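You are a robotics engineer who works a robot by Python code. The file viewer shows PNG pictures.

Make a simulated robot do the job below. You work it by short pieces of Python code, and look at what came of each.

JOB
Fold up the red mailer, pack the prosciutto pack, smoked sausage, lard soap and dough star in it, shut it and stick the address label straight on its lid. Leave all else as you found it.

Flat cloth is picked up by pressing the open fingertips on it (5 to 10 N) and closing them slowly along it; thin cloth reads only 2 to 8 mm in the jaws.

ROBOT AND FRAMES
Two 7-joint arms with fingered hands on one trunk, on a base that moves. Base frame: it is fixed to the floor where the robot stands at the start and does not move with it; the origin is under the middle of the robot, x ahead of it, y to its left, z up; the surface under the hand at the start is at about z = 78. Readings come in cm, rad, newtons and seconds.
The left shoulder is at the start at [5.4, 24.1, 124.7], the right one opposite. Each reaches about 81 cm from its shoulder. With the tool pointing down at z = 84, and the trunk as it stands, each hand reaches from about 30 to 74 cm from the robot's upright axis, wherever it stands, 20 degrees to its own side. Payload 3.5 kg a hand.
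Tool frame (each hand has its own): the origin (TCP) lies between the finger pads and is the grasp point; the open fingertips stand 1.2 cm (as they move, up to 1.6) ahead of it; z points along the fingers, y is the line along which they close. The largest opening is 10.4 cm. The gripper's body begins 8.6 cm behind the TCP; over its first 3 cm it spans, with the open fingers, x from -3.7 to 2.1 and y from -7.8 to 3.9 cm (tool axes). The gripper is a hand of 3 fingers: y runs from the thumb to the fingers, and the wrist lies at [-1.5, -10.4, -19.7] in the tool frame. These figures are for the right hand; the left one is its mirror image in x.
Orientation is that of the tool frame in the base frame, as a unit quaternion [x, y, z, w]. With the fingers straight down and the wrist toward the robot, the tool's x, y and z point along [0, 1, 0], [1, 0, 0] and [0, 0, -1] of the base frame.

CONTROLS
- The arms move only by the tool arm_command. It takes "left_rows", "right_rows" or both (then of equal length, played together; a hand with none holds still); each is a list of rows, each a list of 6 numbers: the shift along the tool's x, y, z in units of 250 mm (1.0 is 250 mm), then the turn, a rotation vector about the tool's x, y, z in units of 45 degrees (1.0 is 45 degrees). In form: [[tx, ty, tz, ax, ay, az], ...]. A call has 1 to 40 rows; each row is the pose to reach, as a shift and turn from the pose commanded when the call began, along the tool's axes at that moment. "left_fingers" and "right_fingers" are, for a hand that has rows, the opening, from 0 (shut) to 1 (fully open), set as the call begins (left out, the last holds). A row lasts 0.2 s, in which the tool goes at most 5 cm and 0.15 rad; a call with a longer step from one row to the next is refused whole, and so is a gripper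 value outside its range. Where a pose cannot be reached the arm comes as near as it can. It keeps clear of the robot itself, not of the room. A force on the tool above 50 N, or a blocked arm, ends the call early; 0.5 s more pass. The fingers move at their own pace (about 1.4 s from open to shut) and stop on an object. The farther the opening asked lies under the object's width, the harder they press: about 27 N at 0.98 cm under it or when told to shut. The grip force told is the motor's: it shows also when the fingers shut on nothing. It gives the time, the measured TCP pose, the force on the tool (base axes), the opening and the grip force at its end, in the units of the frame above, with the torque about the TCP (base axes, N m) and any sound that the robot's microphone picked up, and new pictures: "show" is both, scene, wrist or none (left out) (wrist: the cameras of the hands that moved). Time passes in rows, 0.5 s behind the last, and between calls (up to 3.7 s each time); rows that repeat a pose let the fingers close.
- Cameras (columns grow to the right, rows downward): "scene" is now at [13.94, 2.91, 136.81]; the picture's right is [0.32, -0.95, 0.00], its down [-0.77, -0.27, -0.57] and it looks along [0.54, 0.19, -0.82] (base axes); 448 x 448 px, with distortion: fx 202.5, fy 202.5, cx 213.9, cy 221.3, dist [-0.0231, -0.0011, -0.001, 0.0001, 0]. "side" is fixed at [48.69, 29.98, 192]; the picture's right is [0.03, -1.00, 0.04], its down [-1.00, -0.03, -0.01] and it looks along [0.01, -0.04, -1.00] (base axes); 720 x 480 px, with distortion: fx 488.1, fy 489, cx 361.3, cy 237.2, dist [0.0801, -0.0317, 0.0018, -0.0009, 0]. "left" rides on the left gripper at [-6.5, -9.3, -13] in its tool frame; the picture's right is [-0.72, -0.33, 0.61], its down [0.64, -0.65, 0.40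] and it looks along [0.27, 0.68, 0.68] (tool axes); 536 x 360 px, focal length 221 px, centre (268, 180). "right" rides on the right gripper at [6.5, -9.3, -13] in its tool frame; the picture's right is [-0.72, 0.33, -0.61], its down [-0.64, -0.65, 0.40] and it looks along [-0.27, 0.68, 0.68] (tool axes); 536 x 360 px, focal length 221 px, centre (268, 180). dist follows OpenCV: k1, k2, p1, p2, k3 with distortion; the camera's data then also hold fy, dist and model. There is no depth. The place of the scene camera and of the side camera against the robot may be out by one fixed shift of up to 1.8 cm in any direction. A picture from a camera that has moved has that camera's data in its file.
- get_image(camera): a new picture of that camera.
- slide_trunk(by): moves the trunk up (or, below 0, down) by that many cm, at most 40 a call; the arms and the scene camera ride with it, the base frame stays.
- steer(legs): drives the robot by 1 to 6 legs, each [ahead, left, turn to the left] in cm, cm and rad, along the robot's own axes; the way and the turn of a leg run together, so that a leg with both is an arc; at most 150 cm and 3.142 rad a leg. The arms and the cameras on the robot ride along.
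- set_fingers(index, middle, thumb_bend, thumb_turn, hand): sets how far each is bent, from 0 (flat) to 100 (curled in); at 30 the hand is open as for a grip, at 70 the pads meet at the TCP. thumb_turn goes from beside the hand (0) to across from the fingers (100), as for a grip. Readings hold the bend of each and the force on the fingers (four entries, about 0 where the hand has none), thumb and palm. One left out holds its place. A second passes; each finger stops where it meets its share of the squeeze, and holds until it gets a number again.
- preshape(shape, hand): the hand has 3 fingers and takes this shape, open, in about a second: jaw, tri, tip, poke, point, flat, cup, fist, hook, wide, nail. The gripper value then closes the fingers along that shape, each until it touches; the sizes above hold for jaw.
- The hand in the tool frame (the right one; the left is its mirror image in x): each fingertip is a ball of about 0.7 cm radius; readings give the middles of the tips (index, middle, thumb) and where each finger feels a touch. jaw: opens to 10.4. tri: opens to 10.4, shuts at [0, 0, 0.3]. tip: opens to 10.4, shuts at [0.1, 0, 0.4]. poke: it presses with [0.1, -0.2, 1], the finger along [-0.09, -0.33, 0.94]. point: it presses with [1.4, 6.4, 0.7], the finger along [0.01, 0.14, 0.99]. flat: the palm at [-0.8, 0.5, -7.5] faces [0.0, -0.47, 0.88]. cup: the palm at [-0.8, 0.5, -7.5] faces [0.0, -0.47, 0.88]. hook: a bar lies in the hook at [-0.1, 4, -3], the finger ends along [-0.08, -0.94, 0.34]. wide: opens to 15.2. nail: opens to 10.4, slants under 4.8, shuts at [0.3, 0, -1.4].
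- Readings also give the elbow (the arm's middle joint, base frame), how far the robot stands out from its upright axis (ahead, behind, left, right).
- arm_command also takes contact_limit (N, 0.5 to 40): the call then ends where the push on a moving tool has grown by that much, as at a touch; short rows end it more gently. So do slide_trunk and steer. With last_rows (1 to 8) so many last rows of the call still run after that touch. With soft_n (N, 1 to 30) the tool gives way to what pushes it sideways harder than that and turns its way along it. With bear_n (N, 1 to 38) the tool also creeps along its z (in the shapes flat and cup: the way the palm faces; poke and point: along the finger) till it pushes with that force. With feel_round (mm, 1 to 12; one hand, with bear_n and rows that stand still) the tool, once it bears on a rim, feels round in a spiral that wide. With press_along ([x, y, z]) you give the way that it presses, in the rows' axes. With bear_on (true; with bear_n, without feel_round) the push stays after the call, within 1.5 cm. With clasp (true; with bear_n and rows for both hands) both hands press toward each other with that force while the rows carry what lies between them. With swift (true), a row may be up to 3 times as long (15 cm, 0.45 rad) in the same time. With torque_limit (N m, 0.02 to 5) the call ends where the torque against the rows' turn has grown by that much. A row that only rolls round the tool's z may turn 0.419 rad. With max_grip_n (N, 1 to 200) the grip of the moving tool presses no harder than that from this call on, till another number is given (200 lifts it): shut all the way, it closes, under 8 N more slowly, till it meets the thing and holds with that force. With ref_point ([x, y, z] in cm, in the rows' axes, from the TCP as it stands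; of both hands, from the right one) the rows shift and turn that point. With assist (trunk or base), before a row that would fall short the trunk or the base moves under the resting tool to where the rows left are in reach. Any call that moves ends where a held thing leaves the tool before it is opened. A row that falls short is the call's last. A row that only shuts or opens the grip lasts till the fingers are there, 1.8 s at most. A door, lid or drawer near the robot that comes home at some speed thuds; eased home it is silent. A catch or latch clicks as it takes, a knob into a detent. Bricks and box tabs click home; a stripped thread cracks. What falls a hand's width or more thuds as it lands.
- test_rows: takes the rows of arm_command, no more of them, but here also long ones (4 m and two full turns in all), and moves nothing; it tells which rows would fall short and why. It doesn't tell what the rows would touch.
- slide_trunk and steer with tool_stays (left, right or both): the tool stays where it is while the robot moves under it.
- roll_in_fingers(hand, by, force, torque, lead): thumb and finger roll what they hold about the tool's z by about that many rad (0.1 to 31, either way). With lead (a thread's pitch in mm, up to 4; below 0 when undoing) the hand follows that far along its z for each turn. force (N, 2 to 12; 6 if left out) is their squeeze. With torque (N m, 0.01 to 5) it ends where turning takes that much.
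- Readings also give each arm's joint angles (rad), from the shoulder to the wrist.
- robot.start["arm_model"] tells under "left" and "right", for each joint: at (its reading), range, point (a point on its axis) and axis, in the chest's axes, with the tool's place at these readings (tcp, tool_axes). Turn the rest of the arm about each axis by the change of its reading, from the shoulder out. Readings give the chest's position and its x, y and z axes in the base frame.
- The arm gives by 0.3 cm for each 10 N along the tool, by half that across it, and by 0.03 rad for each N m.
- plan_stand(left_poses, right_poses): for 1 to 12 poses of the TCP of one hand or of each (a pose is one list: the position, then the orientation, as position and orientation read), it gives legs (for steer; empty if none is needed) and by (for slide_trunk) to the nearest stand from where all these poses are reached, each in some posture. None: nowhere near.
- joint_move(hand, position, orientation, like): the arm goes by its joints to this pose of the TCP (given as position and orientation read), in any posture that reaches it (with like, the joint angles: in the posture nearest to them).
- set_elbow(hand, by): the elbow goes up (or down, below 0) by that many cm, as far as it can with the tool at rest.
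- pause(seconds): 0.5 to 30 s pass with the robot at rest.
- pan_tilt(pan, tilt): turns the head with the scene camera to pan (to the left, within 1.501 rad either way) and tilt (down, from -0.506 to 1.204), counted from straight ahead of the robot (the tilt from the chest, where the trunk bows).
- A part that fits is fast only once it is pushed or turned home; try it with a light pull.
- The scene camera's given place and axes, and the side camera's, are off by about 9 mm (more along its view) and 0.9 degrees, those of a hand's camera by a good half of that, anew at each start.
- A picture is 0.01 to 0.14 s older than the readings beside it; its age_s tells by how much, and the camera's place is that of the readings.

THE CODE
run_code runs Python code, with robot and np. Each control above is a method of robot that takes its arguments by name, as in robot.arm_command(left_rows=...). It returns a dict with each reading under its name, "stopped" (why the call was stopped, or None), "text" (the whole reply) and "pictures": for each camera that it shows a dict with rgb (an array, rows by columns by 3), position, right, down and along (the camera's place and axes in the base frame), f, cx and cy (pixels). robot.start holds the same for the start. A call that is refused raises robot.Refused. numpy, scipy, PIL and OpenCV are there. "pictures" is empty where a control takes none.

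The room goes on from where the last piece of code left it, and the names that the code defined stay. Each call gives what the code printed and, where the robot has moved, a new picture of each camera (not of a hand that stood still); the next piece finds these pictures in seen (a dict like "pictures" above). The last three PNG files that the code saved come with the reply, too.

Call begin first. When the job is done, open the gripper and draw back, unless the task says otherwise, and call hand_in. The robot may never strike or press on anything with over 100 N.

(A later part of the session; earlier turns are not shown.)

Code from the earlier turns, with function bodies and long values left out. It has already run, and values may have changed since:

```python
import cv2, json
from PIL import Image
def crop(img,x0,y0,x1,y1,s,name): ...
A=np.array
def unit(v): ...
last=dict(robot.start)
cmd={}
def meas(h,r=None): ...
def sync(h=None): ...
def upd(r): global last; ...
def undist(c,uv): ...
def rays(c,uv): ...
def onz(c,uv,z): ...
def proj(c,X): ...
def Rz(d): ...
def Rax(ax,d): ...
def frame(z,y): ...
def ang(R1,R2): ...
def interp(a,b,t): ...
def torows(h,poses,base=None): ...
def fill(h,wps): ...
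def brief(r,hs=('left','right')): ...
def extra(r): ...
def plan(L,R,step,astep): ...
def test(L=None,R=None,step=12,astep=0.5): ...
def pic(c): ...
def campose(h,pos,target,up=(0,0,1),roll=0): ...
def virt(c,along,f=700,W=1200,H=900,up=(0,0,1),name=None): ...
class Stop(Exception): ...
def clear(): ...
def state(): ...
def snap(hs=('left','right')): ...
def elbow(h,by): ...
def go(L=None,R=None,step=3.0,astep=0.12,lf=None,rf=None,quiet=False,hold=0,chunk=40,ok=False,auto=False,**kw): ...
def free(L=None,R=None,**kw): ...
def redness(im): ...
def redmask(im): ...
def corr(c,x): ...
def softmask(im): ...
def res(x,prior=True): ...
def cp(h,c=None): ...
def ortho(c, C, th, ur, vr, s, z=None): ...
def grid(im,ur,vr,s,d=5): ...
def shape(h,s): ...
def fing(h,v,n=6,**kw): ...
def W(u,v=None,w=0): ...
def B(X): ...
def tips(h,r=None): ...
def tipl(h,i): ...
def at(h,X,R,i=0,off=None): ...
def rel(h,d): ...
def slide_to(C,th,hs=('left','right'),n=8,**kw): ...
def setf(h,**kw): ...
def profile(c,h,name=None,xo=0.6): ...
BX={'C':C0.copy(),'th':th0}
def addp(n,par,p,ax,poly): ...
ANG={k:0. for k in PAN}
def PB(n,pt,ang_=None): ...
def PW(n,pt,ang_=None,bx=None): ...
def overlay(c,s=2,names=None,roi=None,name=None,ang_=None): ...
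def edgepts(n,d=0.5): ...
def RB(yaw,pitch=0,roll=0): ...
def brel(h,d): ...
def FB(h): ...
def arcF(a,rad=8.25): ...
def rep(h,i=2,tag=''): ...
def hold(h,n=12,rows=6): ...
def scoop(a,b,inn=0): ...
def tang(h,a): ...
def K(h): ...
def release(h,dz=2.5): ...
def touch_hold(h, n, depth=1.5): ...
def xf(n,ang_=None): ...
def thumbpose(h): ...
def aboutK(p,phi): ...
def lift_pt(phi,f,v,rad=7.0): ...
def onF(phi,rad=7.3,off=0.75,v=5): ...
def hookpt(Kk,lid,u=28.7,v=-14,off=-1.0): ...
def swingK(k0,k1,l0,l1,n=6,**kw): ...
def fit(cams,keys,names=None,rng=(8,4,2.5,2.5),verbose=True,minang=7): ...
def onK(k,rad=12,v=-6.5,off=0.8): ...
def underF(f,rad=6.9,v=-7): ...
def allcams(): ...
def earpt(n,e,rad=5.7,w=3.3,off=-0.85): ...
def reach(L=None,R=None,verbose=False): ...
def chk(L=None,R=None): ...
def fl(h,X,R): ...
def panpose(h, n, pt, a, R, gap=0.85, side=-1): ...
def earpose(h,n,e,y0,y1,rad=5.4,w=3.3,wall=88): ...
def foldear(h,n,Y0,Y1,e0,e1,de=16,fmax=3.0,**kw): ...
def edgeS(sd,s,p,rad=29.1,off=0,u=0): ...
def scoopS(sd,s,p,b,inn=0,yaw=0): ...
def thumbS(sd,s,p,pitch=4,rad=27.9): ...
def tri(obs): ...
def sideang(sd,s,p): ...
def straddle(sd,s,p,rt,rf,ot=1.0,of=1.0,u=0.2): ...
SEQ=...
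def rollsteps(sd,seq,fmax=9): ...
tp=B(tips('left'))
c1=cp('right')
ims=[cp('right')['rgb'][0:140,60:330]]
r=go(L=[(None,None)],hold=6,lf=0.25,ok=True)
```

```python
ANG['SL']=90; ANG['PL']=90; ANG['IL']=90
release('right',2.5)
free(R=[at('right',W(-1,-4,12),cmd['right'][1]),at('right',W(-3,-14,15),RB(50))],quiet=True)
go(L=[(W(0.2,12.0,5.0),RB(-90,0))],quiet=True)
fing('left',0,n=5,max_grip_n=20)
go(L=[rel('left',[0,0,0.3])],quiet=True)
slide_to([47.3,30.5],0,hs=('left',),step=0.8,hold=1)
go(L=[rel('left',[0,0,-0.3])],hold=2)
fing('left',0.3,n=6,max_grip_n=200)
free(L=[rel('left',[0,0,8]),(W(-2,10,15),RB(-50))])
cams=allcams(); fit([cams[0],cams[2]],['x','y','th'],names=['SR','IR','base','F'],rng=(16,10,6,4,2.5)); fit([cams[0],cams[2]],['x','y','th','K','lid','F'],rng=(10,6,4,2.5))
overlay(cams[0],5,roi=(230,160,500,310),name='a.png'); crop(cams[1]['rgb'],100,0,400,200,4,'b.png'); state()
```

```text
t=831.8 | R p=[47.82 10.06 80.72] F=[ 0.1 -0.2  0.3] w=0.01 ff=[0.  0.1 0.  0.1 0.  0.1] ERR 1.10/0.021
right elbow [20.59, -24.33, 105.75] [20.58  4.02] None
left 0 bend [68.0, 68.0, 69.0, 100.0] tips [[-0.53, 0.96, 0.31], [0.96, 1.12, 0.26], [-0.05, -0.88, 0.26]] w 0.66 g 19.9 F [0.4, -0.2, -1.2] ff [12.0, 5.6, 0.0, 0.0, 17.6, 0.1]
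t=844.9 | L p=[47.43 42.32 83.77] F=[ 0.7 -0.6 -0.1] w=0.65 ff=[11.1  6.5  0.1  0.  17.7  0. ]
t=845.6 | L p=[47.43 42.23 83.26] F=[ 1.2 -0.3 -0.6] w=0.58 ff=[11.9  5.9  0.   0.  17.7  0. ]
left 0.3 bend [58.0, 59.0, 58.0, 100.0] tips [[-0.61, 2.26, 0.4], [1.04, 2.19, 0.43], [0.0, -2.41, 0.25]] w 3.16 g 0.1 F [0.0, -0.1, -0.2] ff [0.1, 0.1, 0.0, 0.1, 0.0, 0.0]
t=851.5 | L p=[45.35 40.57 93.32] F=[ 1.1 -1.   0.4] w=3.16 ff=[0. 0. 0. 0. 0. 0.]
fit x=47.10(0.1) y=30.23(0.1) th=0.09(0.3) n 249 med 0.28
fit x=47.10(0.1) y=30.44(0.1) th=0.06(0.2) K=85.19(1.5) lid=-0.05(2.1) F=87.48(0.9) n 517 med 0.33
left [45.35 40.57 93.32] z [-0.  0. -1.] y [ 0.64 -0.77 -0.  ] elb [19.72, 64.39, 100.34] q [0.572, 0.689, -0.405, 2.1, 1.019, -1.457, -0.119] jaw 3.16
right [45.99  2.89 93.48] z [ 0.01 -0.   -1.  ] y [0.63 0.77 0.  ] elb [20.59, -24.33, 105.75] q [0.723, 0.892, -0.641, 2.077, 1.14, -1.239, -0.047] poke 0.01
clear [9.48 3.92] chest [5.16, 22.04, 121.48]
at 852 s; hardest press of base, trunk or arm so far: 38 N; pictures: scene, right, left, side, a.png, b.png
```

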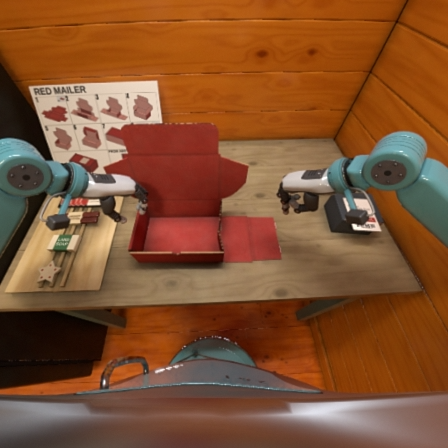

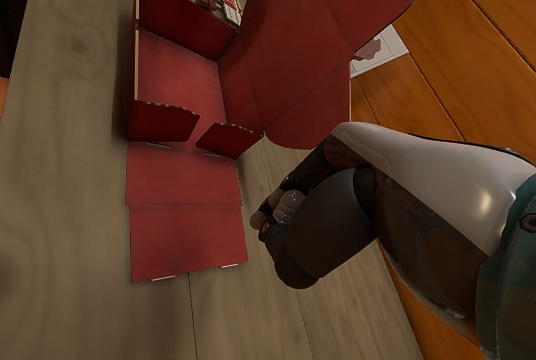

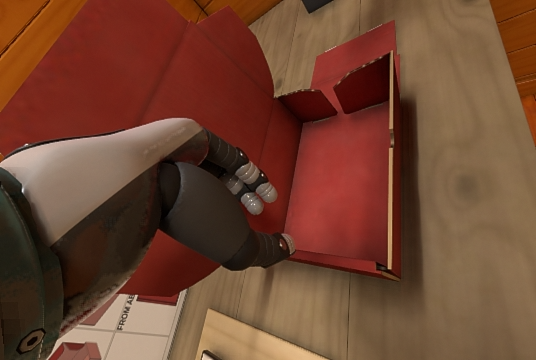

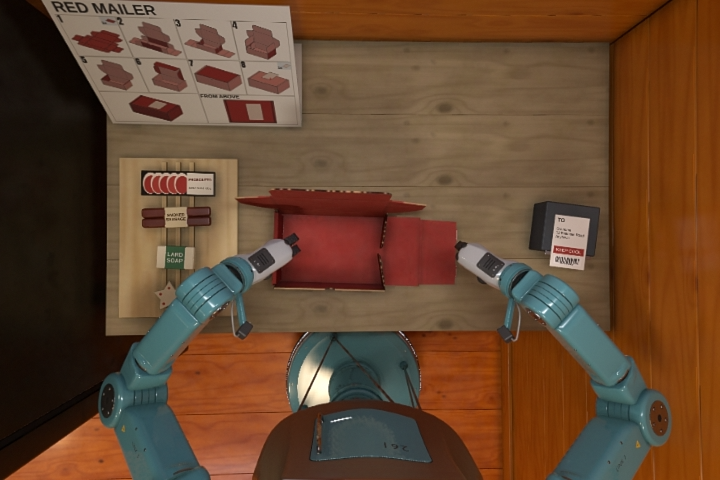

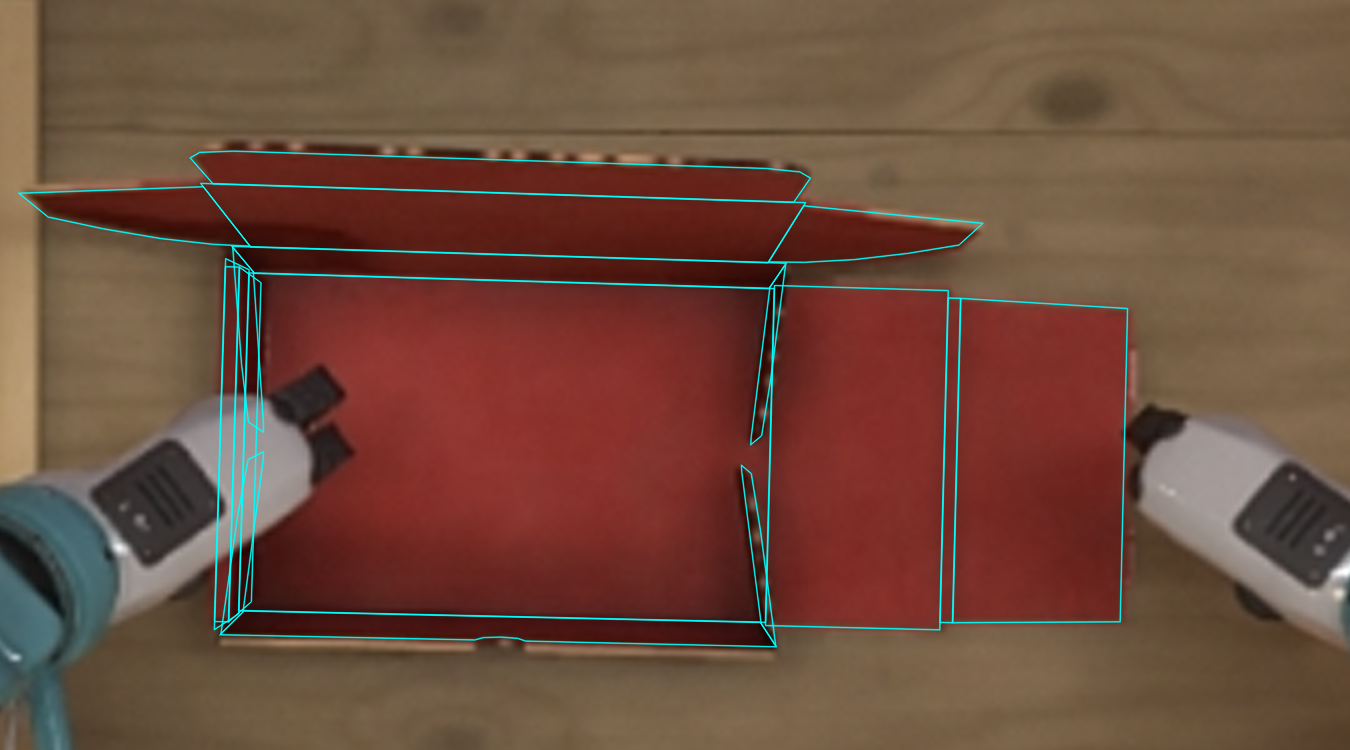

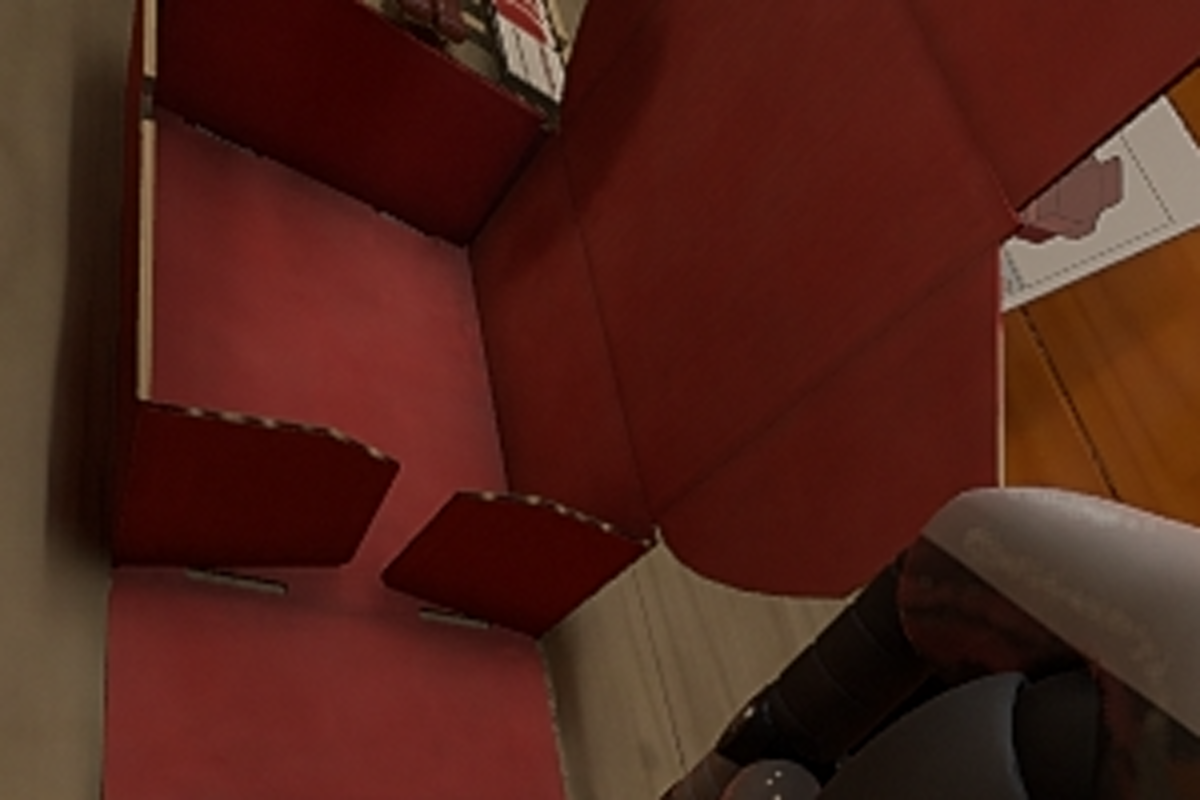

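```python
elbow('right',-4); sync()
shape('left','poke'); upd(robot.pause(seconds=1.2))
RL=RB(-45,3)
free(L=[at('left',W(0.3,5.7,12),RL)],R=[(W(0,-27,9),RB(85,0))])
go(L=[at('left',W(0.3,5.7,3),RL),at('left',W(0.3,5.7,1.15),RL)],step=1,hold=1); touch_hold('left',20)
thumbpose('right')
R_=RB(112,4)
free(R=[at('right',W(0.3,-30.4,4),R_,2)]); state()
cams=allcams(); fit([cams[0],cams[2]],['x','y','th'],names=['SR','IR','base','F'],rng=(6,4,2.5))
ps=at('right',W(0.3,-29.6,0.45),R_,2); p0,Rl=ps; E0=W(0.3,-29.1,-0.1)
for s,b in ((0,0),(3.2,19),(6.5,25),(13,25)):
    p,R=scoopS('R',s,s,b); print(s,'cam',p+R@A([6.5,-9.3,-13]),'wrist',p+R@A([-1.5,-10.4,-19.7]))
print(reach(R=[ps]+[scoopS('R',s,p,b,yaw=-max(0,s-13)*0.4) for s,p,b in ((3.2,3.2,19),(6.5,6.5,25),(13,13,25),(31,24,15),(54,25,0))]))
```

```text
right elbow [20.02, -21.12, 101.68] [9.48 7.02] None
left poke bend [62.0, 91.0, 0.0, 7.0] tips [[0.05, 1.32, 0.68], [0.92, -0.29, -4.26], [-3.62, 4.01, -3.13]] w 0.03
t=857.5 | L p=[46.45 36.89 91.05] F=[ 0.  -0.1 -0.5] w=0.03 ff=[0.  0.1 0.  0.  0.1 0. ] | R p=[47.28  3.53 87.27] F=[-0.1  1.2  0. ] w=0.01 ff=[0.  0.  0.  0.1 0.1 0. ]
t=860.4 | L p=[46.42 36.92 80.04] F=[0.6 0.  0.4] w=0.03 ff=[0.  0.1 0.  0.1 0.  0. ]
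t=863.0 | L p=[46.73 36.67 79.34] F=[ 3.6 -2.  18.7] w=0.03 ff=[18.6  0.   0.   0.   0.1  0. ] ERR 0.90/0.027
right nail bend [32.0, 93.0, 35.0, 98.0] tips [[0.03, 5.65, 0.3], [-0.93, -0.37, -4.73], [0.01, -5.57, 0.28]] w 9.19
right 0.4 bend [64.0, 93.0, 42.0, 100.0] tips [[0.07, 2.8, -1.39], [-0.93, -0.37, -4.73], [0.04, -2.8, -1.5]] w 4.16 g 0.1 F [0.4, 0.7, -0.2] ff [0.1, 0.0, 0.0, 0.0, 0.0, 0.1]
[[0.6, -0.6, -5.57], [-0.93, -0.37, -4.73], [0.04, -2.8, -1.5]] [99.0, 93.0, 42.0, 100.0]
t=872.7 | R p=[46.29  2.61 81.16] F=[0.1 0.  0.2] w=3.38 ff=[0. 0. 0. 0. 0. 0.]
left [46.78 36.56 78.97] z [ 0.05 -0.05 -1.  ] y [ 0.71 -0.7   0.07] elb [15.64, 60.28, 95.86] q [0.353, 0.539, -0.531, 1.834, 0.733, -1.03, -0.218] poke 0.03
right [46.29  2.61 81.16] z [-0.03  0.07 -1.  ] y [-0.37  0.93  0.07] elb [25.62, -15.82, 101.4] q [0.785, 0.538, -0.665, 1.267, 1.492, -1.602, -1.566] fingers 3.38
clear [13.68 12.62] chest [5.1, 21.98, 121.47]
fit x=46.23(0.1) y=30.88(0.1) th=-0.79(0.3) n 257 med 0.26
0 cam [42.87 -7.9  89.8 ] wrist [50.87 -6.34 96.4 ]
3.2 cam [ 42.82 -11.07  87.4 ] wrist [ 50.79 -11.76  94.19]
6.5 cam [ 42.82 -11.61  87.43] wrist [ 50.78 -13.    94.12]
13 cam [ 42.83 -10.83  90.14] wrist [ 50.79 -12.22  96.84]
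True
at 873 s; hardest press of base, trunk or arm so far: 38 N; pictures: scene, right, left, side
```

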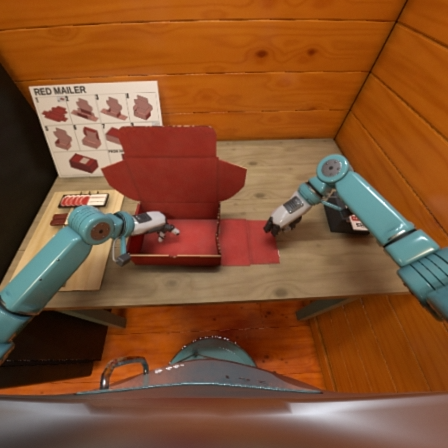

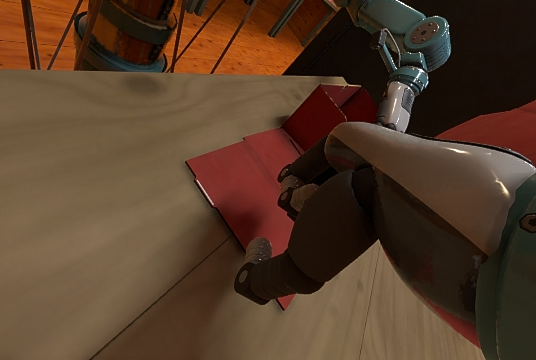

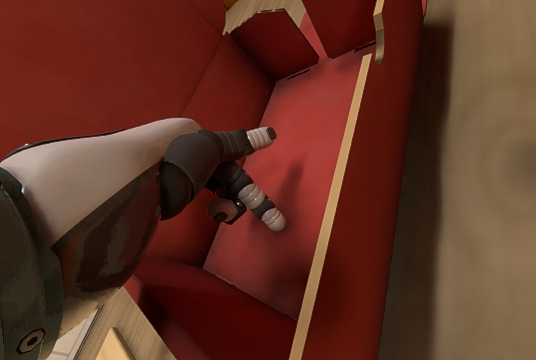

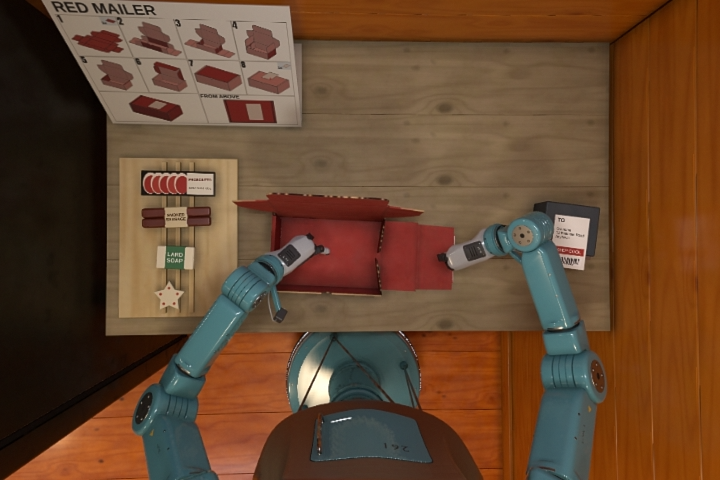

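```python
R_=RB(112,4)
go(R=[at('right',W(0.3,-30.3,2.5),R_,2),at('right',W(0.3,-30.3,0.9),R_,2)],step=1,quiet=True)
go(R=[at('right',W(0.3,-30.3,0.45),R_,2)],step=0.1,hold=2,quiet=True); rep('right')
for i in range(7):
    if FB('right')[2]>1.5: break
    go(R=[rel('right',[0,0,-0.08])],hold=2,quiet=True); rep('right')
for i in range(9):
    r=go(R=[brel('right',[0,0.2,0])],step=0.1,hold=2,quiet=True); rep('right',2,i)
    if FB('right')[1]<-4.8: break
p0=cmd['right'][0].copy(); Rl=cmd['right'][1].copy(); E0=W(0.3,-29.1,-0.1)
for s,b in ((0.8,2),(1.6,8),(2.4,14),(3.2,19),(4.5,23),(6.5,25),(9,25),(13,25)):
    r=go(R=[scoopS('R',s,s,b)],step=0.3,astep=0.03,hold=2,quiet=True); rep('right',2,s)
    if last['right_finger forces'][4]<0.15: break
print(clear())
```

```text
[  0.36 -30.43   0.67] F [-0.02  0.19  0.61] other [ 4.09 -4.11 19.77] [None, None, [0.1, -2.9, -0.7]] [0.0, 0.0, 0.0, 0.1, 0.3, 0.0]
 [  0.35 -30.53   0.42] F [-0.72 -0.13  1.74] other [ 4.33 -4.03 19.44] [None, None, [-0.18, -3.04, -0.64]] [0.0, 0.0, 0.0, 0.1, 4.2, 0.0]
0 [  0.27 -30.56   0.46] F [-0.41 -0.61  2.21] other [ 4.33 -3.67 19.64] [None, None, [-0.02, -2.92, -0.69]] [0.1, 0.0, 0.0, 0.0, 2.5, 0.0]
1 [  0.45 -30.41   0.51] F [ 0.16 -0.49  2.08] other [ 4.23 -3.99 19.67] [None, None, [0.01, -2.99, -0.7]] [0.0, 0.0, 0.0, 0.0, 2.2, 0.1]
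2 [  0.32 -30.07   0.49] F [ 0.31 -0.64  2.05] other [ 4.38 -4.   19.41] [None, None, [0.01, -3.0, -0.66]] [0.0, 0.1, 0.0, 0.1, 2.3, 0.0]
3 [  0.19 -29.92   0.5 ] F [ 0.07 -0.79  2.46] other [ 5.16 -3.63 19.17] [None, None, [0.11, -3.03, -0.65]] [0.0, 0.1, 0.0, 0.1, 2.4, 0.1]
4 [  0.29 -29.73   0.52] F [-0.02 -2.2   4.78] other [ 4.15 -3.99 19.45] [None, None, [-0.09, -2.98, -0.74]] [0.0, 0.1, 0.0, 0.0, 4.9, 0.0]
5 [  0.24 -29.7    0.46] F [-0.36 -3.73  3.36] other [ 4.88 -3.39 19.16] [None, None, [-0.02, -2.76, -0.78]] [0.0, 0.1, 0.1, 0.0, 6.1, 0.0]
6 [  0.39 -29.67   0.43] F [ 0.08 -6.01  5.52] other [ 4.79 -2.81 18.96] [None, None, [-0.01, -2.85, -0.74]] [0.0, 0.0, 0.1, 0.0, 10.2, 0.0]
0.8 [  0.31 -29.53   0.53] F [-0.64 -2.63 -0.06] other [ 4.53 -2.61 18.8 ] [None, None, [0.08, -2.38, -0.93]] [0.0, 0.0, 0.0, 0.0, 4.1, 0.1]
1.6 [  0.38 -29.41   0.86] F [-0.29 -2.83 -0.06] other [ 4.54 -2.22 18.69] [None, None, [-0.02, -2.42, -0.9]] [0.0, 0.1, 0.0, 0.1, 3.8, 0.0]
2.4 [  0.39 -29.5    1.16] F [-0.75 -2.45  0.17] other [ 4.34 -2.71 18.65] [None, None, [-0.02, -2.39, -0.92]] [0.0, 0.1, 0.0, 0.1, 3.6, 0.0]
3.2 [  0.26 -29.41   1.5 ] F [-0.73 -1.97  0.15] other [ 4.31 -2.37 18.74] [None, None, [-0.1, -2.41, -1.01]] [0.0, 0.1, 0.1, 0.0, 3.0, 0.0]
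4.5 [  0.35 -29.49   2.26] F [ 0.08 -0.98 -0.15] other [ 4.24 -2.55 18.68] [None, None, [-0.06, -2.23, -0.93]] [0.0, 0.0, 0.1, 0.0, 1.4, 0.1]
6.5 [  0.24 -29.08   2.89] F [-0.18 -1.81 -0.17] other [ 4.74 -2.57 18.61] [None, None, [-0.08, -2.42, -0.95]] [0.0, 0.0, 0.1, 0.0, 3.1, 0.0]
9 [  0.3  -28.89   4.07] F [-1.05 -2.13  0.03] other [ 4.69 -2.45 18.82] [None, None, [0.04, -2.41, -0.86]] [0.0, 0.0, 0.0, 0.1, 3.9, 0.0]
13 [  0.28 -28.41   5.65] F [-0.31 -0.91 -0.37] other [ 4.17 -2.49 18.3 ] [None, None, [-0.15, -2.35, -0.87]] [0.0, 0.0, 0.1, 0.1, 1.1, 0.0]
(13.679999999999993, 13.120000000000005)
at 901 s; hardest press of base, trunk or arm so far: 38 N; pictures: scene, right, side
```

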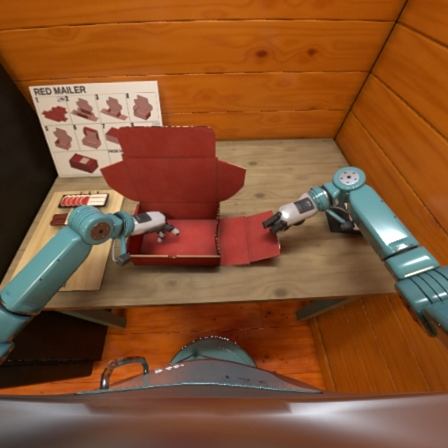

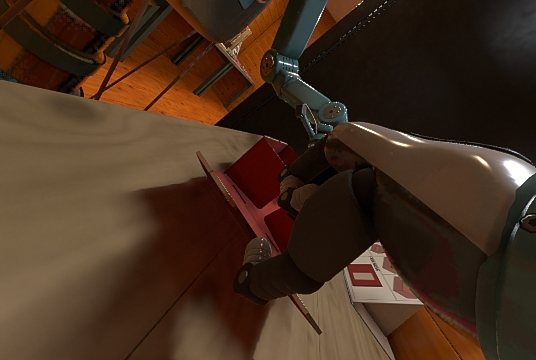

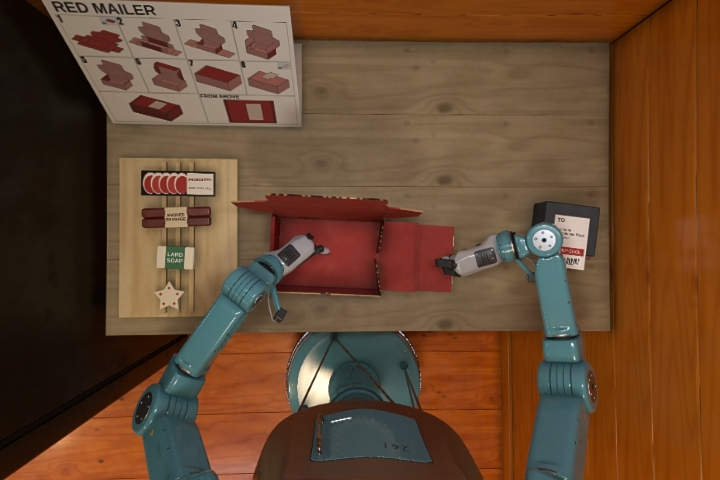

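```python
state()
print(last['right_finger forces'] if 'right_finger forces' in last else list(last.keys()))
import inspect
print(SEQ)
print(BX,ANG)
for c in ('side','scene','right'):
    r=robot.get_image(camera=c)
```

```text
left [46.84 36.65 79.01] z [ 0.05 -0.05 -1.  ] y [ 0.71 -0.7   0.07] elb [15.64, 60.28, 95.86] q [0.353, 0.539, -0.532, 1.834, 0.731, -1.031, -0.22] poke 0.03
right [45.23  5.51 84.11] z [-0.02  0.48 -0.88] y [-0.36  0.82  0.45] elb [23.37, -15.85, 99.25] q [0.665, 0.515, -0.468, 1.213, 1.782, -1.625, -1.777] fingers 3.39
clear [13.68 13.12] chest [5.09, 21.96, 121.29]
[0.0, 0.0, 0.1, 0.1, 1.1, 0.0]
[(67, 90, 7.3, 4.7, 1.5, 1.4), (78, 92, 6.6, 4.6, 1, 1), (88, 98, 6.4, 5.0, 1, 1), (90, 112, 6.0, 5.3, 1, 1), (90, 126, 5.4, 5.4, 1, 1), (90, 140, 4.8, 5.4, 1, 1), (90, 152, 4.2, 5.4, 1, 1), (90, 163, 3.6, 5.3, 1, 1), (90, 172, 3.2, 5.3, 1, 1)]
{'C': array([46.23, 30.88, 78.33]), 'th': np.float64(-0.7932193994243891)} {'base': 0, 'F': np.float64(87.47770989839422), 'K': np.float64(85.18551262911507), 'lid': np.float64(-0.054577774729616564), 'T': np.float64(1.36323438459902), 'eFL': 96, 'eKL': 96, 'DL': np.float64(0.5237810099258442), 'SL': 90, 'PL': 90, 'IL': 90, 'eFR': 99, 'eKR': 96, 'DR': np.float64(0.4545924384554193), 'SR': 0.0, 'PR': 0.0, 'IR': 0.0}
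at 901 s; hardest press of base, trunk or arm so far: 38 N; pictures: none, as the robot has not moved
```

```python
for s,p,b in ((18,18,23),(24,22,20),(31,24,15),(38,25,10),(46,25,5),(54,25,0)):
    go(R=[scoopS('R',s,p,b,inn=0.1,yaw=-(s-13)*0.4)],step=0.4,astep=0.03,hold=2,quiet=True)
    ff=last['right_finger forces']
    print(s,p,b,'th',B(tips('right'))[2],'F',FB('right'),ff,'clear',clear(),'q',last['right_joints'] if 'right_joints' in last else '')
    if ff[4]<0.15: break
```

```text
18 18 23 th [  0.23 -27.32   7.8 ] F [ 0.1  -2.17  0.07] [0.0, 0.1, 0.0, 0.1, 2.6, 0.1] clear (13.679999999999993, 12.720000000000006) q 
24 22 20 th [  0.28 -26.03   9.58] F [ 0.45 -1.18 -0.17] [0.0, 0.0, 0.0, 0.0, 1.7, 0.0] clear (13.679999999999993, 12.420000000000002) q 
31 24 15 th [  0.14 -24.56  11.27] F [-0.05 -1.09 -0.59] [0.1, 0.0, 0.1, 0.1, 1.2, 0.1] clear (13.679999999999993, 12.420000000000002) q 
38 25 10 th [  0.22 -23.01  12.85] F [-0.39 -2.03  0.78] [0.0, 0.1, 0.0, 0.1, 2.1, 0.0] clear (13.679999999999993, 12.920000000000002) q 
46 25 5 th [  0.3  -21.24  14.2 ] F [ 0.37 -1.17  0.39] [0.1, 0.0, 0.0, 0.0, 1.3, 0.0] clear (13.679999999999993, 14.020000000000003) q 
54 25 0 th [  0.41 -19.15  15.26] F [ 0.38 -1.1   1.5 ] [0.0, 0.0, 0.0, 0.1, 1.9, 0.0] clear (13.679999999999993, 15.720000000000006) q
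at 914 s; hardest press of base, trunk or arm so far: 38 N; pictures: scene, right, side
```

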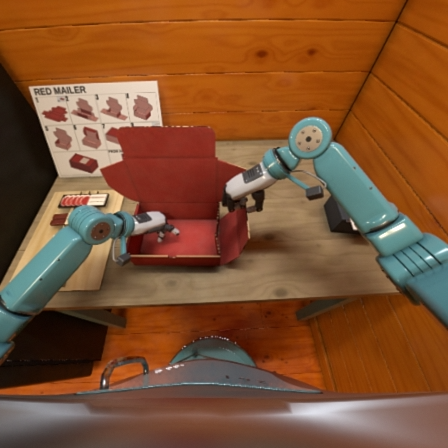

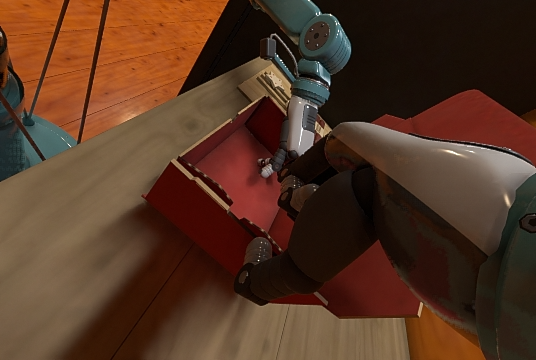

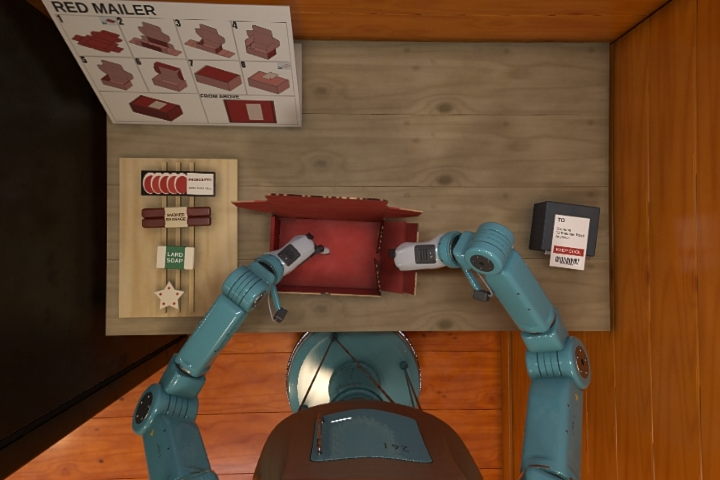

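```python
for s,p in ((57,27),(66,26),(75,26),(83,26),(90,28),(90,45),(90,62),(90,80)):
    go(R=[thumbS('R',s,p)],step=0.6,astep=0.05,hold=2,quiet=True)
    ff=last['right_finger forces']
    print(s,p,'th',B(tips('right'))[2],'F',FB('right'),ff,'clear',clear())
    if ff[4]<0.15 or max(ff)>6: break
```

```text
57 27 th [  0.33 -18.9   14.18] F [ 0.26 -0.99  0.33] [0.0, 0.0, 0.1, 0.0, 0.7, 0.1] clear (13.679999999999993, 15.520000000000003)
66 26 th [  0.41 -16.77  14.88] F [-0.21 -0.48 -0.15] [0.1, 0.0, 0.0, 0.0, 0.7, 0.0] clear (13.679999999999993, 17.120000000000005)
75 26 th [  0.51 -14.42  15.31] F [-0.1  -0.6  -0.39] [0.0, 0.0, 0.1, 0.0, 0.7, 0.1] clear (13.679999999999993, 18.92)
83 26 th [  0.34 -12.2   15.31] F [ 0.29 -0.46  0.3 ] [0.1, 0.1, 0.1, 0.0, 0.7, 0.1] clear (13.679999999999993, 20.520000000000003)
90 28 th [ 0.48 -9.95 15.12] F [ 0.31 -1.43  0.25] [0.1, 0.0, 0.0, 0.0, 1.3, 0.0] clear (13.679999999999993, 22.120000000000005)
90 45 th [ 0.38 -8.36 14.23] F [-0.54 -1.56  0.52] [0.0, 0.0, 0.0, 0.1, 1.6, 0.0] clear (13.679999999999993, 23.520000000000003)
90 62 th [ 0.56 -6.68 12.79] F [ 0.19 -1.44  1.19] [0.1, 0.0, 0.0, 0.0, 1.4, 0.1] clear (13.679999999999993, 24.720000000000006)
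90 80 th [ 0.39 -5.62 10.8 ] F [ 0.52 -0.5   1.25] [0.0, 0.0, 0.0, 0.0, 1.6, 0.0] clear (13.679999999999993, 25.520000000000003)
at 928 s; hardest press of base, trunk or arm so far: 38 N; pictures: scene, right, side
```

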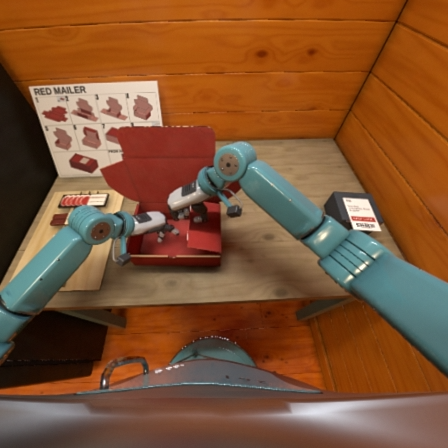

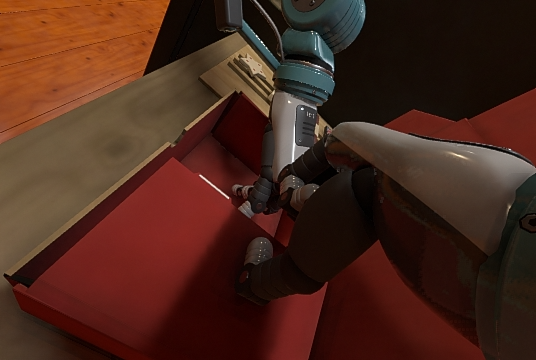

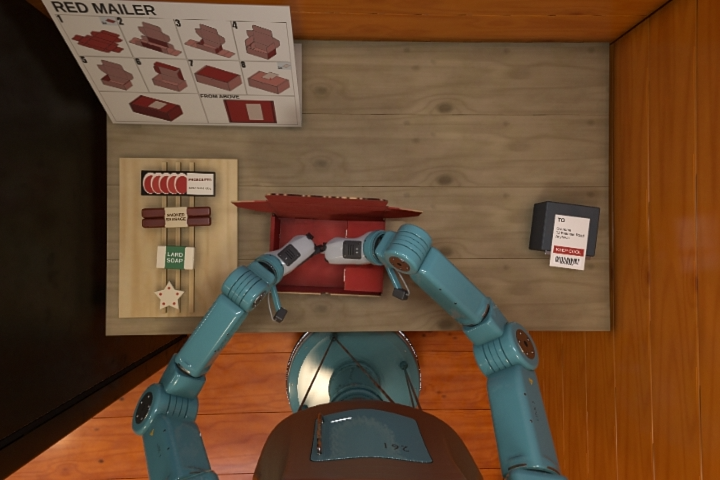

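```python
print(B(tips('left')),B(tips('right')))
for s,p,pt,rad in ((90,92,2,27.2),(90,104,-3,26.9),(90,115,-8,26.9),(90,123,-10,27.0)):
    go(R=[thumbS('R',s,p,pt,rad)],step=0.5,astep=0.05,hold=2,quiet=True)
    ff=last['right_finger forces']
    print(s,p,'tips',B(tips('right')).round(1).tolist(),'F',FB('right'),ff,'FL',FB('left'),last['left_finger forces'])
    if ff[4]<0.15 or max(ff)>6 or max(ff[:2])>1: break
```

```text
[[-0.38  6.18  0.86]
 [ 0.7   6.91  5.36]
 [ 0.57  0.54  3.95]] [[-0.17 -3.58 15.18]
 [ 1.36 -3.34 14.2 ]
 [ 0.39 -5.62 10.8 ]]
90 92 tips [[-0.1, -3.8, 13.9], [1.5, -3.6, 12.9], [0.4, -5.9, 9.7]] F [-0.4   0.64  2.26] [0.1, 0.1, 0.1, 0.1, 1.9, 0.1] FL [ 4.68 -3.19 19.39] [19.4, 0.0, 0.0, 0.0, 0.0, 0.0]
90 104 tips [[-0.1, -3.7, 12.2], [1.5, -3.6, 11.2], [0.3, -6.3, 8.2]] F [-0.56  0.62  1.59] [0.0, 0.0, 0.0, 0.1, 1.5, 0.1] FL [ 5.12 -2.66 19.62] [19.4, 0.0, 0.0, 0.1, 0.0, 0.1]
90 115 tips [[0.1, -3.5, 11.0], [1.6, -3.5, 10.0], [0.5, -6.4, 7.2]] F [-1.28  1.38  3.92] [0.1, 0.0, 0.0, 0.0, 4.0, 0.1] FL [ 4.98 -2.97 19.35] [19.3, 0.0, 0.0, 0.1, 0.0, 0.1]
90 123 tips [[0.0, -3.5, 10.0], [1.6, -3.5, 9.0], [0.4, -6.6, 6.3]] F [-0.46  0.65  3.75] [0.0, 0.1, 0.1, 0.0, 3.3, 0.0] FL [ 4.65 -2.75 19.26] [19.3, 0.0, 0.0, 0.0, 0.0, 0.1]
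at 934 s; hardest press of base, trunk or arm so far: 38 N; pictures: scene, right, side
```

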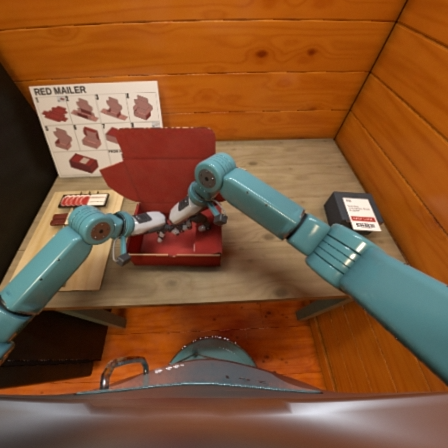

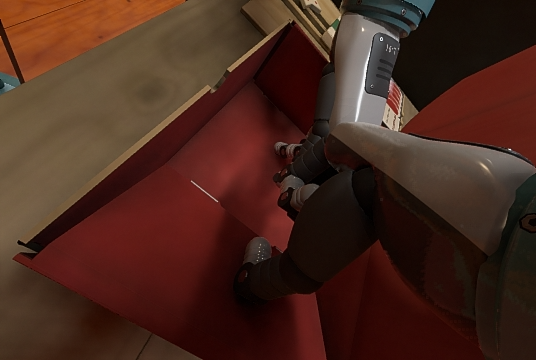

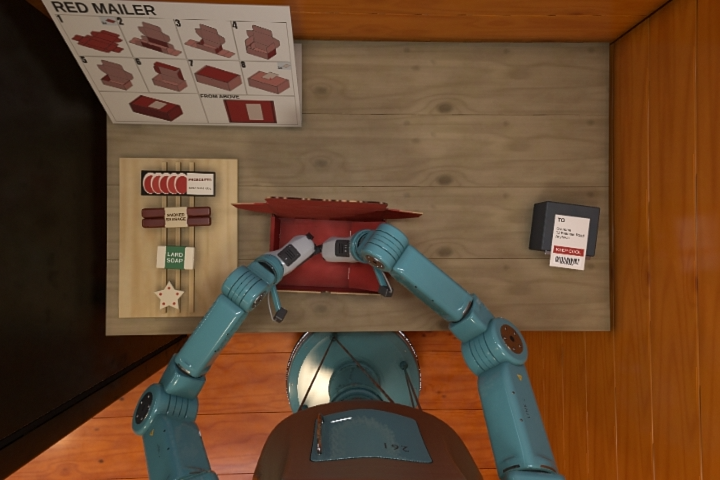

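```python
upd(robot.pause(seconds=5))
go(R=[brel('right',[0,0,3])],step=0.6,quiet=True); print(FB('right'))
go(R=[brel('right',[0,-2,9])],step=1.2,quiet=True); print(FB('right'),B(tips('right')))
state()
```

```text
[-0.67  0.54  2.99]
[-0.67  0.54  2.99] [[-0.14 -5.56 22.02]
 [ 1.39 -5.56 21.02]
 [ 0.36 -8.62 18.32]]
left [46.79 36.74 78.95] z [ 0.05 -0.05 -1.  ] y [ 0.71 -0.7   0.07] elb [15.33, 59.98, 95.8] q [0.354, 0.539, -0.532, 1.831, 0.731, -1.031, -0.22] poke 0.03
right [46.61 24.86 94.62] z [-0.   -0.17 -0.98] y [ 0.01  0.98 -0.17] elb [32.52, -2.7, 104.96] q [1.073, 0.099, -0.876, 1.522, 1.072, -1.623, -0.478] fingers 3.36
clear [13.68 26.32] chest [4.97, 21.97, 121.45]
at 944 s; hardest press of base, trunk or arm so far: 38 N; pictures: scene, right, side
```

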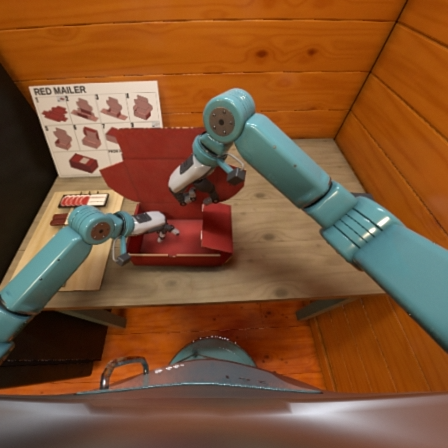

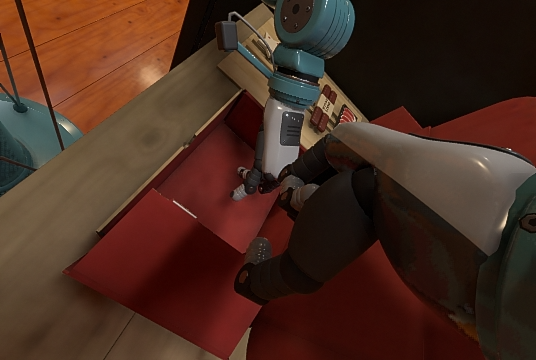

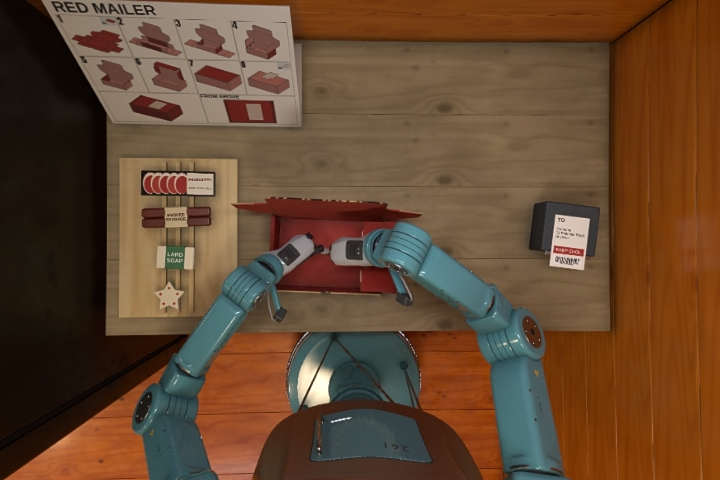

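```python
print(last['right_force'])
free(R=[(W(0,-20,19),RB(90,10))],quiet=True)
shape('right','jaw'); fing('right',0.53)
print(straddle('R',*SEQ[0])); state()
```

```text
[0.4, -0.2, -0.4]
right jaw bend [34.0, 33.0, 33.0, 97.0] tips [[0.47, 5.34, 0.52], [-1.11, 5.54, 0.35], [0.08, -5.85, 0.18]] w 9.81
right 0.53 bend [48.0, 49.0, 49.0, 100.0] tips [[0.56, 3.45, 0.38], [-1.11, 3.46, 0.36], [0.0, -3.66, 0.24]] w 5.58 g 0.0 F [-0.2, 0.0, 0.4] ff [0.1, 0.0, 0.1, 0.1, 0.1, 0.0]
((array([46.23, 16.7 , 87.22]), array([[-1.  ,  0.01,  0.01],
       [ 0.01,  0.72,  0.7 ],
       [ 0.  ,  0.7 , -0.72]])), np.float64(0.5506884620947692), np.float64(44.27549191533293), array([  0.2 , -16.53,   6.13]), array([  0.2 , -11.36,  11.18]))
left [46.69 36.69 79.04] z [ 0.05 -0.05 -1.  ] y [ 0.71 -0.7   0.07] elb [15.25, 60.4, 95.78] q [0.353, 0.543, -0.532, 1.836, 0.733, -1.037, -0.218] poke 0.03
right [46.04 10.77 97.35] z [ 0.    0.18 -0.98] y [0.02 0.98 0.18] elb [26.18, -17.2, 103.09] q [0.846, 0.576, -0.553, 1.792, 1.515, -1.489, -0.74] jaw 5.58
clear [13.58 11.22] chest [4.95, 21.98, 121.41]
at 951 s; hardest press of base, trunk or arm so far: 38 N; pictures: scene, right, side
```

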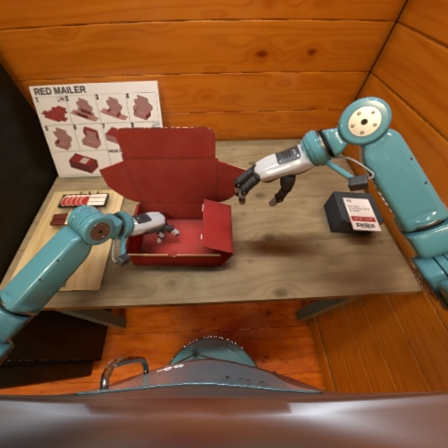

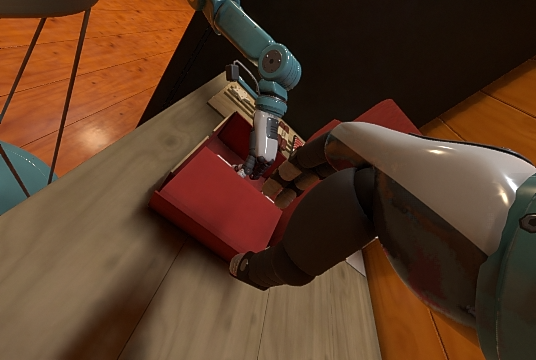

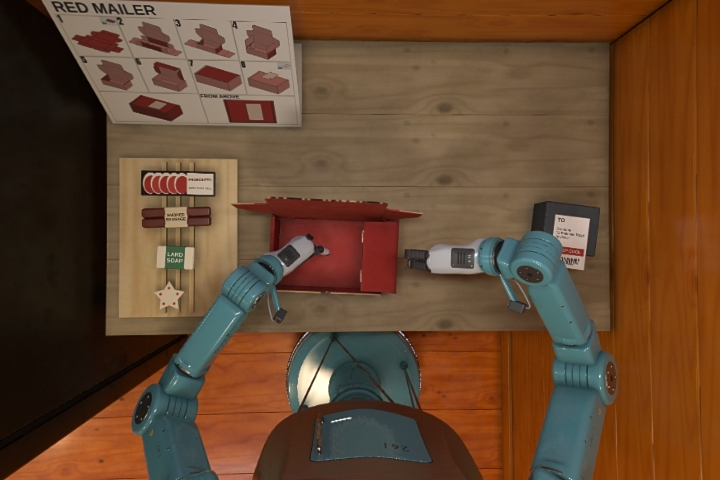

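```python
def upd(r):
    global last
    for h in ('left','right'):
        if h+'_force' in r and h+'_mean force' not in r: last.pop(h+'_mean force',None)
    for k,v in r.items(): last[k]=v
    return r
last.pop('right_mean force',None); last.pop('left_mean force',None)
ANG.update(sideang('R',67,90))
sd_,sc_,rc_=cp('side'),cp('scene'),cp('right')
fit([sd_,sc_],['x','y','th','K','lid','F','SR','IR'],rng=(5,3,2.5))
overlay(sd_,4,roi=(220,180,440,310),name='a.png'); overlay(rc_,2,name='b.png')
ps=straddle('R',*SEQ[0])[0]
print(ps[0]+ps[1]@A([-1.5,-10.4,-19.7]))
```

```text
fit x=46.15(0.1) y=31.39(0.1) th=-1.38(0.5) K=83.57(2.3) lid=4.01(2.8) F=85.72(31.8) SR=65.08(1.4) IR=21.53(15.2) n 350 med 0.41
[47.   -4.01 94.06]
at 951 s; hardest press of base, trunk or arm so far: 38 N; pictures: a.png, b.png
```

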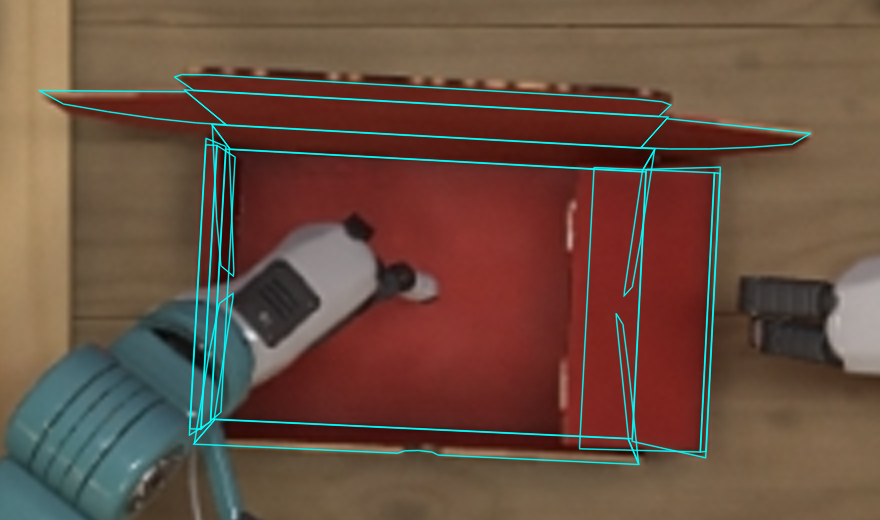

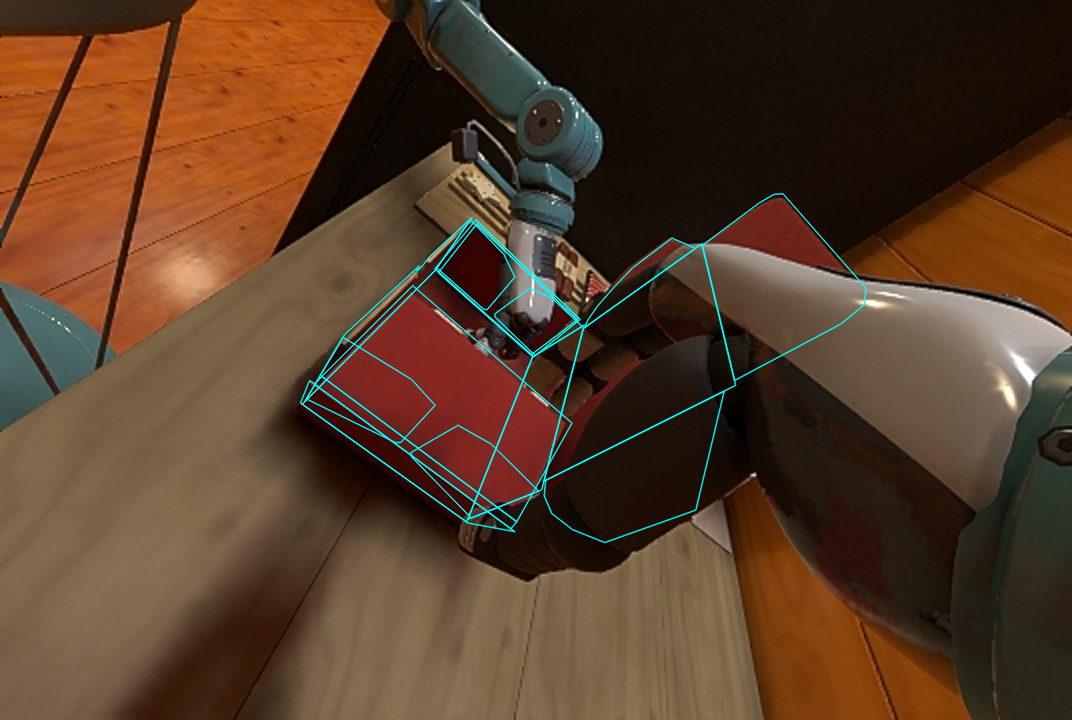

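```python
ps=straddle('R',*SEQ[0])[0]
pre=(ps[0]-ps[1][:,2]*6,ps[1])
free(R=[pre],quiet=True); state()
go(R=[ps],step=0.7,hold=2,quiet=True); print(FB('right'),last['right_finger forces'],B(tips('right')))
print(rollsteps('R',SEQ[1:6])); state()
```

```text
left [46.68 36.7  79.05] z [ 0.05 -0.05 -1.  ] y [ 0.71 -0.7   0.07] elb [15.6, 60.29, 95.59] q [0.353, 0.543, -0.532, 1.836, 0.733, -1.037, -0.218] poke 0.03
right [46.13 12.74 91.35] z [ 0.02  0.7  -0.71] y [0.02 0.71 0.7 ] elb [19.57, -13.85, 96.43] q [0.489, 0.44, -0.307, 1.497, 1.89, -1.323, -1.363] jaw 5.57
clear [13.58 15.12] chest [4.95, 21.98, 121.41]
[ 0.05 -0.19  0.09] [0.1, 0.0, 0.1, 0.0, 0.1, 0.0] [[ -0.12 -11.79  10.98]
 [  1.55 -11.81  10.99]
 [  0.39 -16.97   6.1 ]]
(78, 92) w 5.58 idx [-0.3  -9.23 10.16] mid [ 1.37 -9.23 10.18] th [  0.26 -15.04   6.06] F [ 0.36 -0.31 -0.05] [0.1, 0.1, 0.0, 0.0, 0.5, 0.0]
(88, 98) w 5.56 idx [-0.12 -7.18  8.87] mid [ 1.55 -7.18  8.88] th [  0.42 -13.86   6.41] F [ 0.13 -0.52  0.25] [0.0, 0.2, 0.0, 0.0, 0.5, 0.0]
(90, 112) w 5.59 idx [-0.11 -6.65  7.23] mid [ 1.56 -6.64  7.25] th [  0.47 -13.66   6.07] F [ 0.14 -0.04  0.73] [0.1, 0.6, 0.0, 0.1, 0.5, 0.0]
(90, 126) w 4.82 idx [-0.12 -7.04  6.01] mid [ 1.49 -7.13  5.89] th [  0.4  -13.3    5.54] F [ 0.27 -2.88  2.99] [0.0, 1.1, 0.0, 0.0, 1.4, 0.1]
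(90, 140) w 4.32 idx [-0.34 -7.75  4.72] mid [ 1.47 -7.75  4.65] th [  0.26 -13.56   4.82] F [-0.04 -1.82  2.4 ] [0.0, 1.3, 0.0, 0.1, 0.8, 0.1]
True
left [46.55 36.86 78.99] z [ 0.05 -0.05 -1.  ] y [ 0.7  -0.71  0.07] elb [15.32, 60.29, 95.42] q [0.353, 0.543, -0.532, 1.838, 0.733, -1.038, -0.216] poke 0.03
right [46.2  20.74 83.44] z [-0.   -0.01 -1.  ] y [ 0.03  1.   -0.01] elb [27.2, -8.33, 99.32] q [0.801, 0.283, -0.845, 1.524, 1.11, -1.312, -0.744] jaw 4.32
clear [13.57 20.33] chest [4.93, 22.0, 121.42]
at 966 s; hardest press of base, trunk or arm so far: 38 N; pictures: scene, right, side
```

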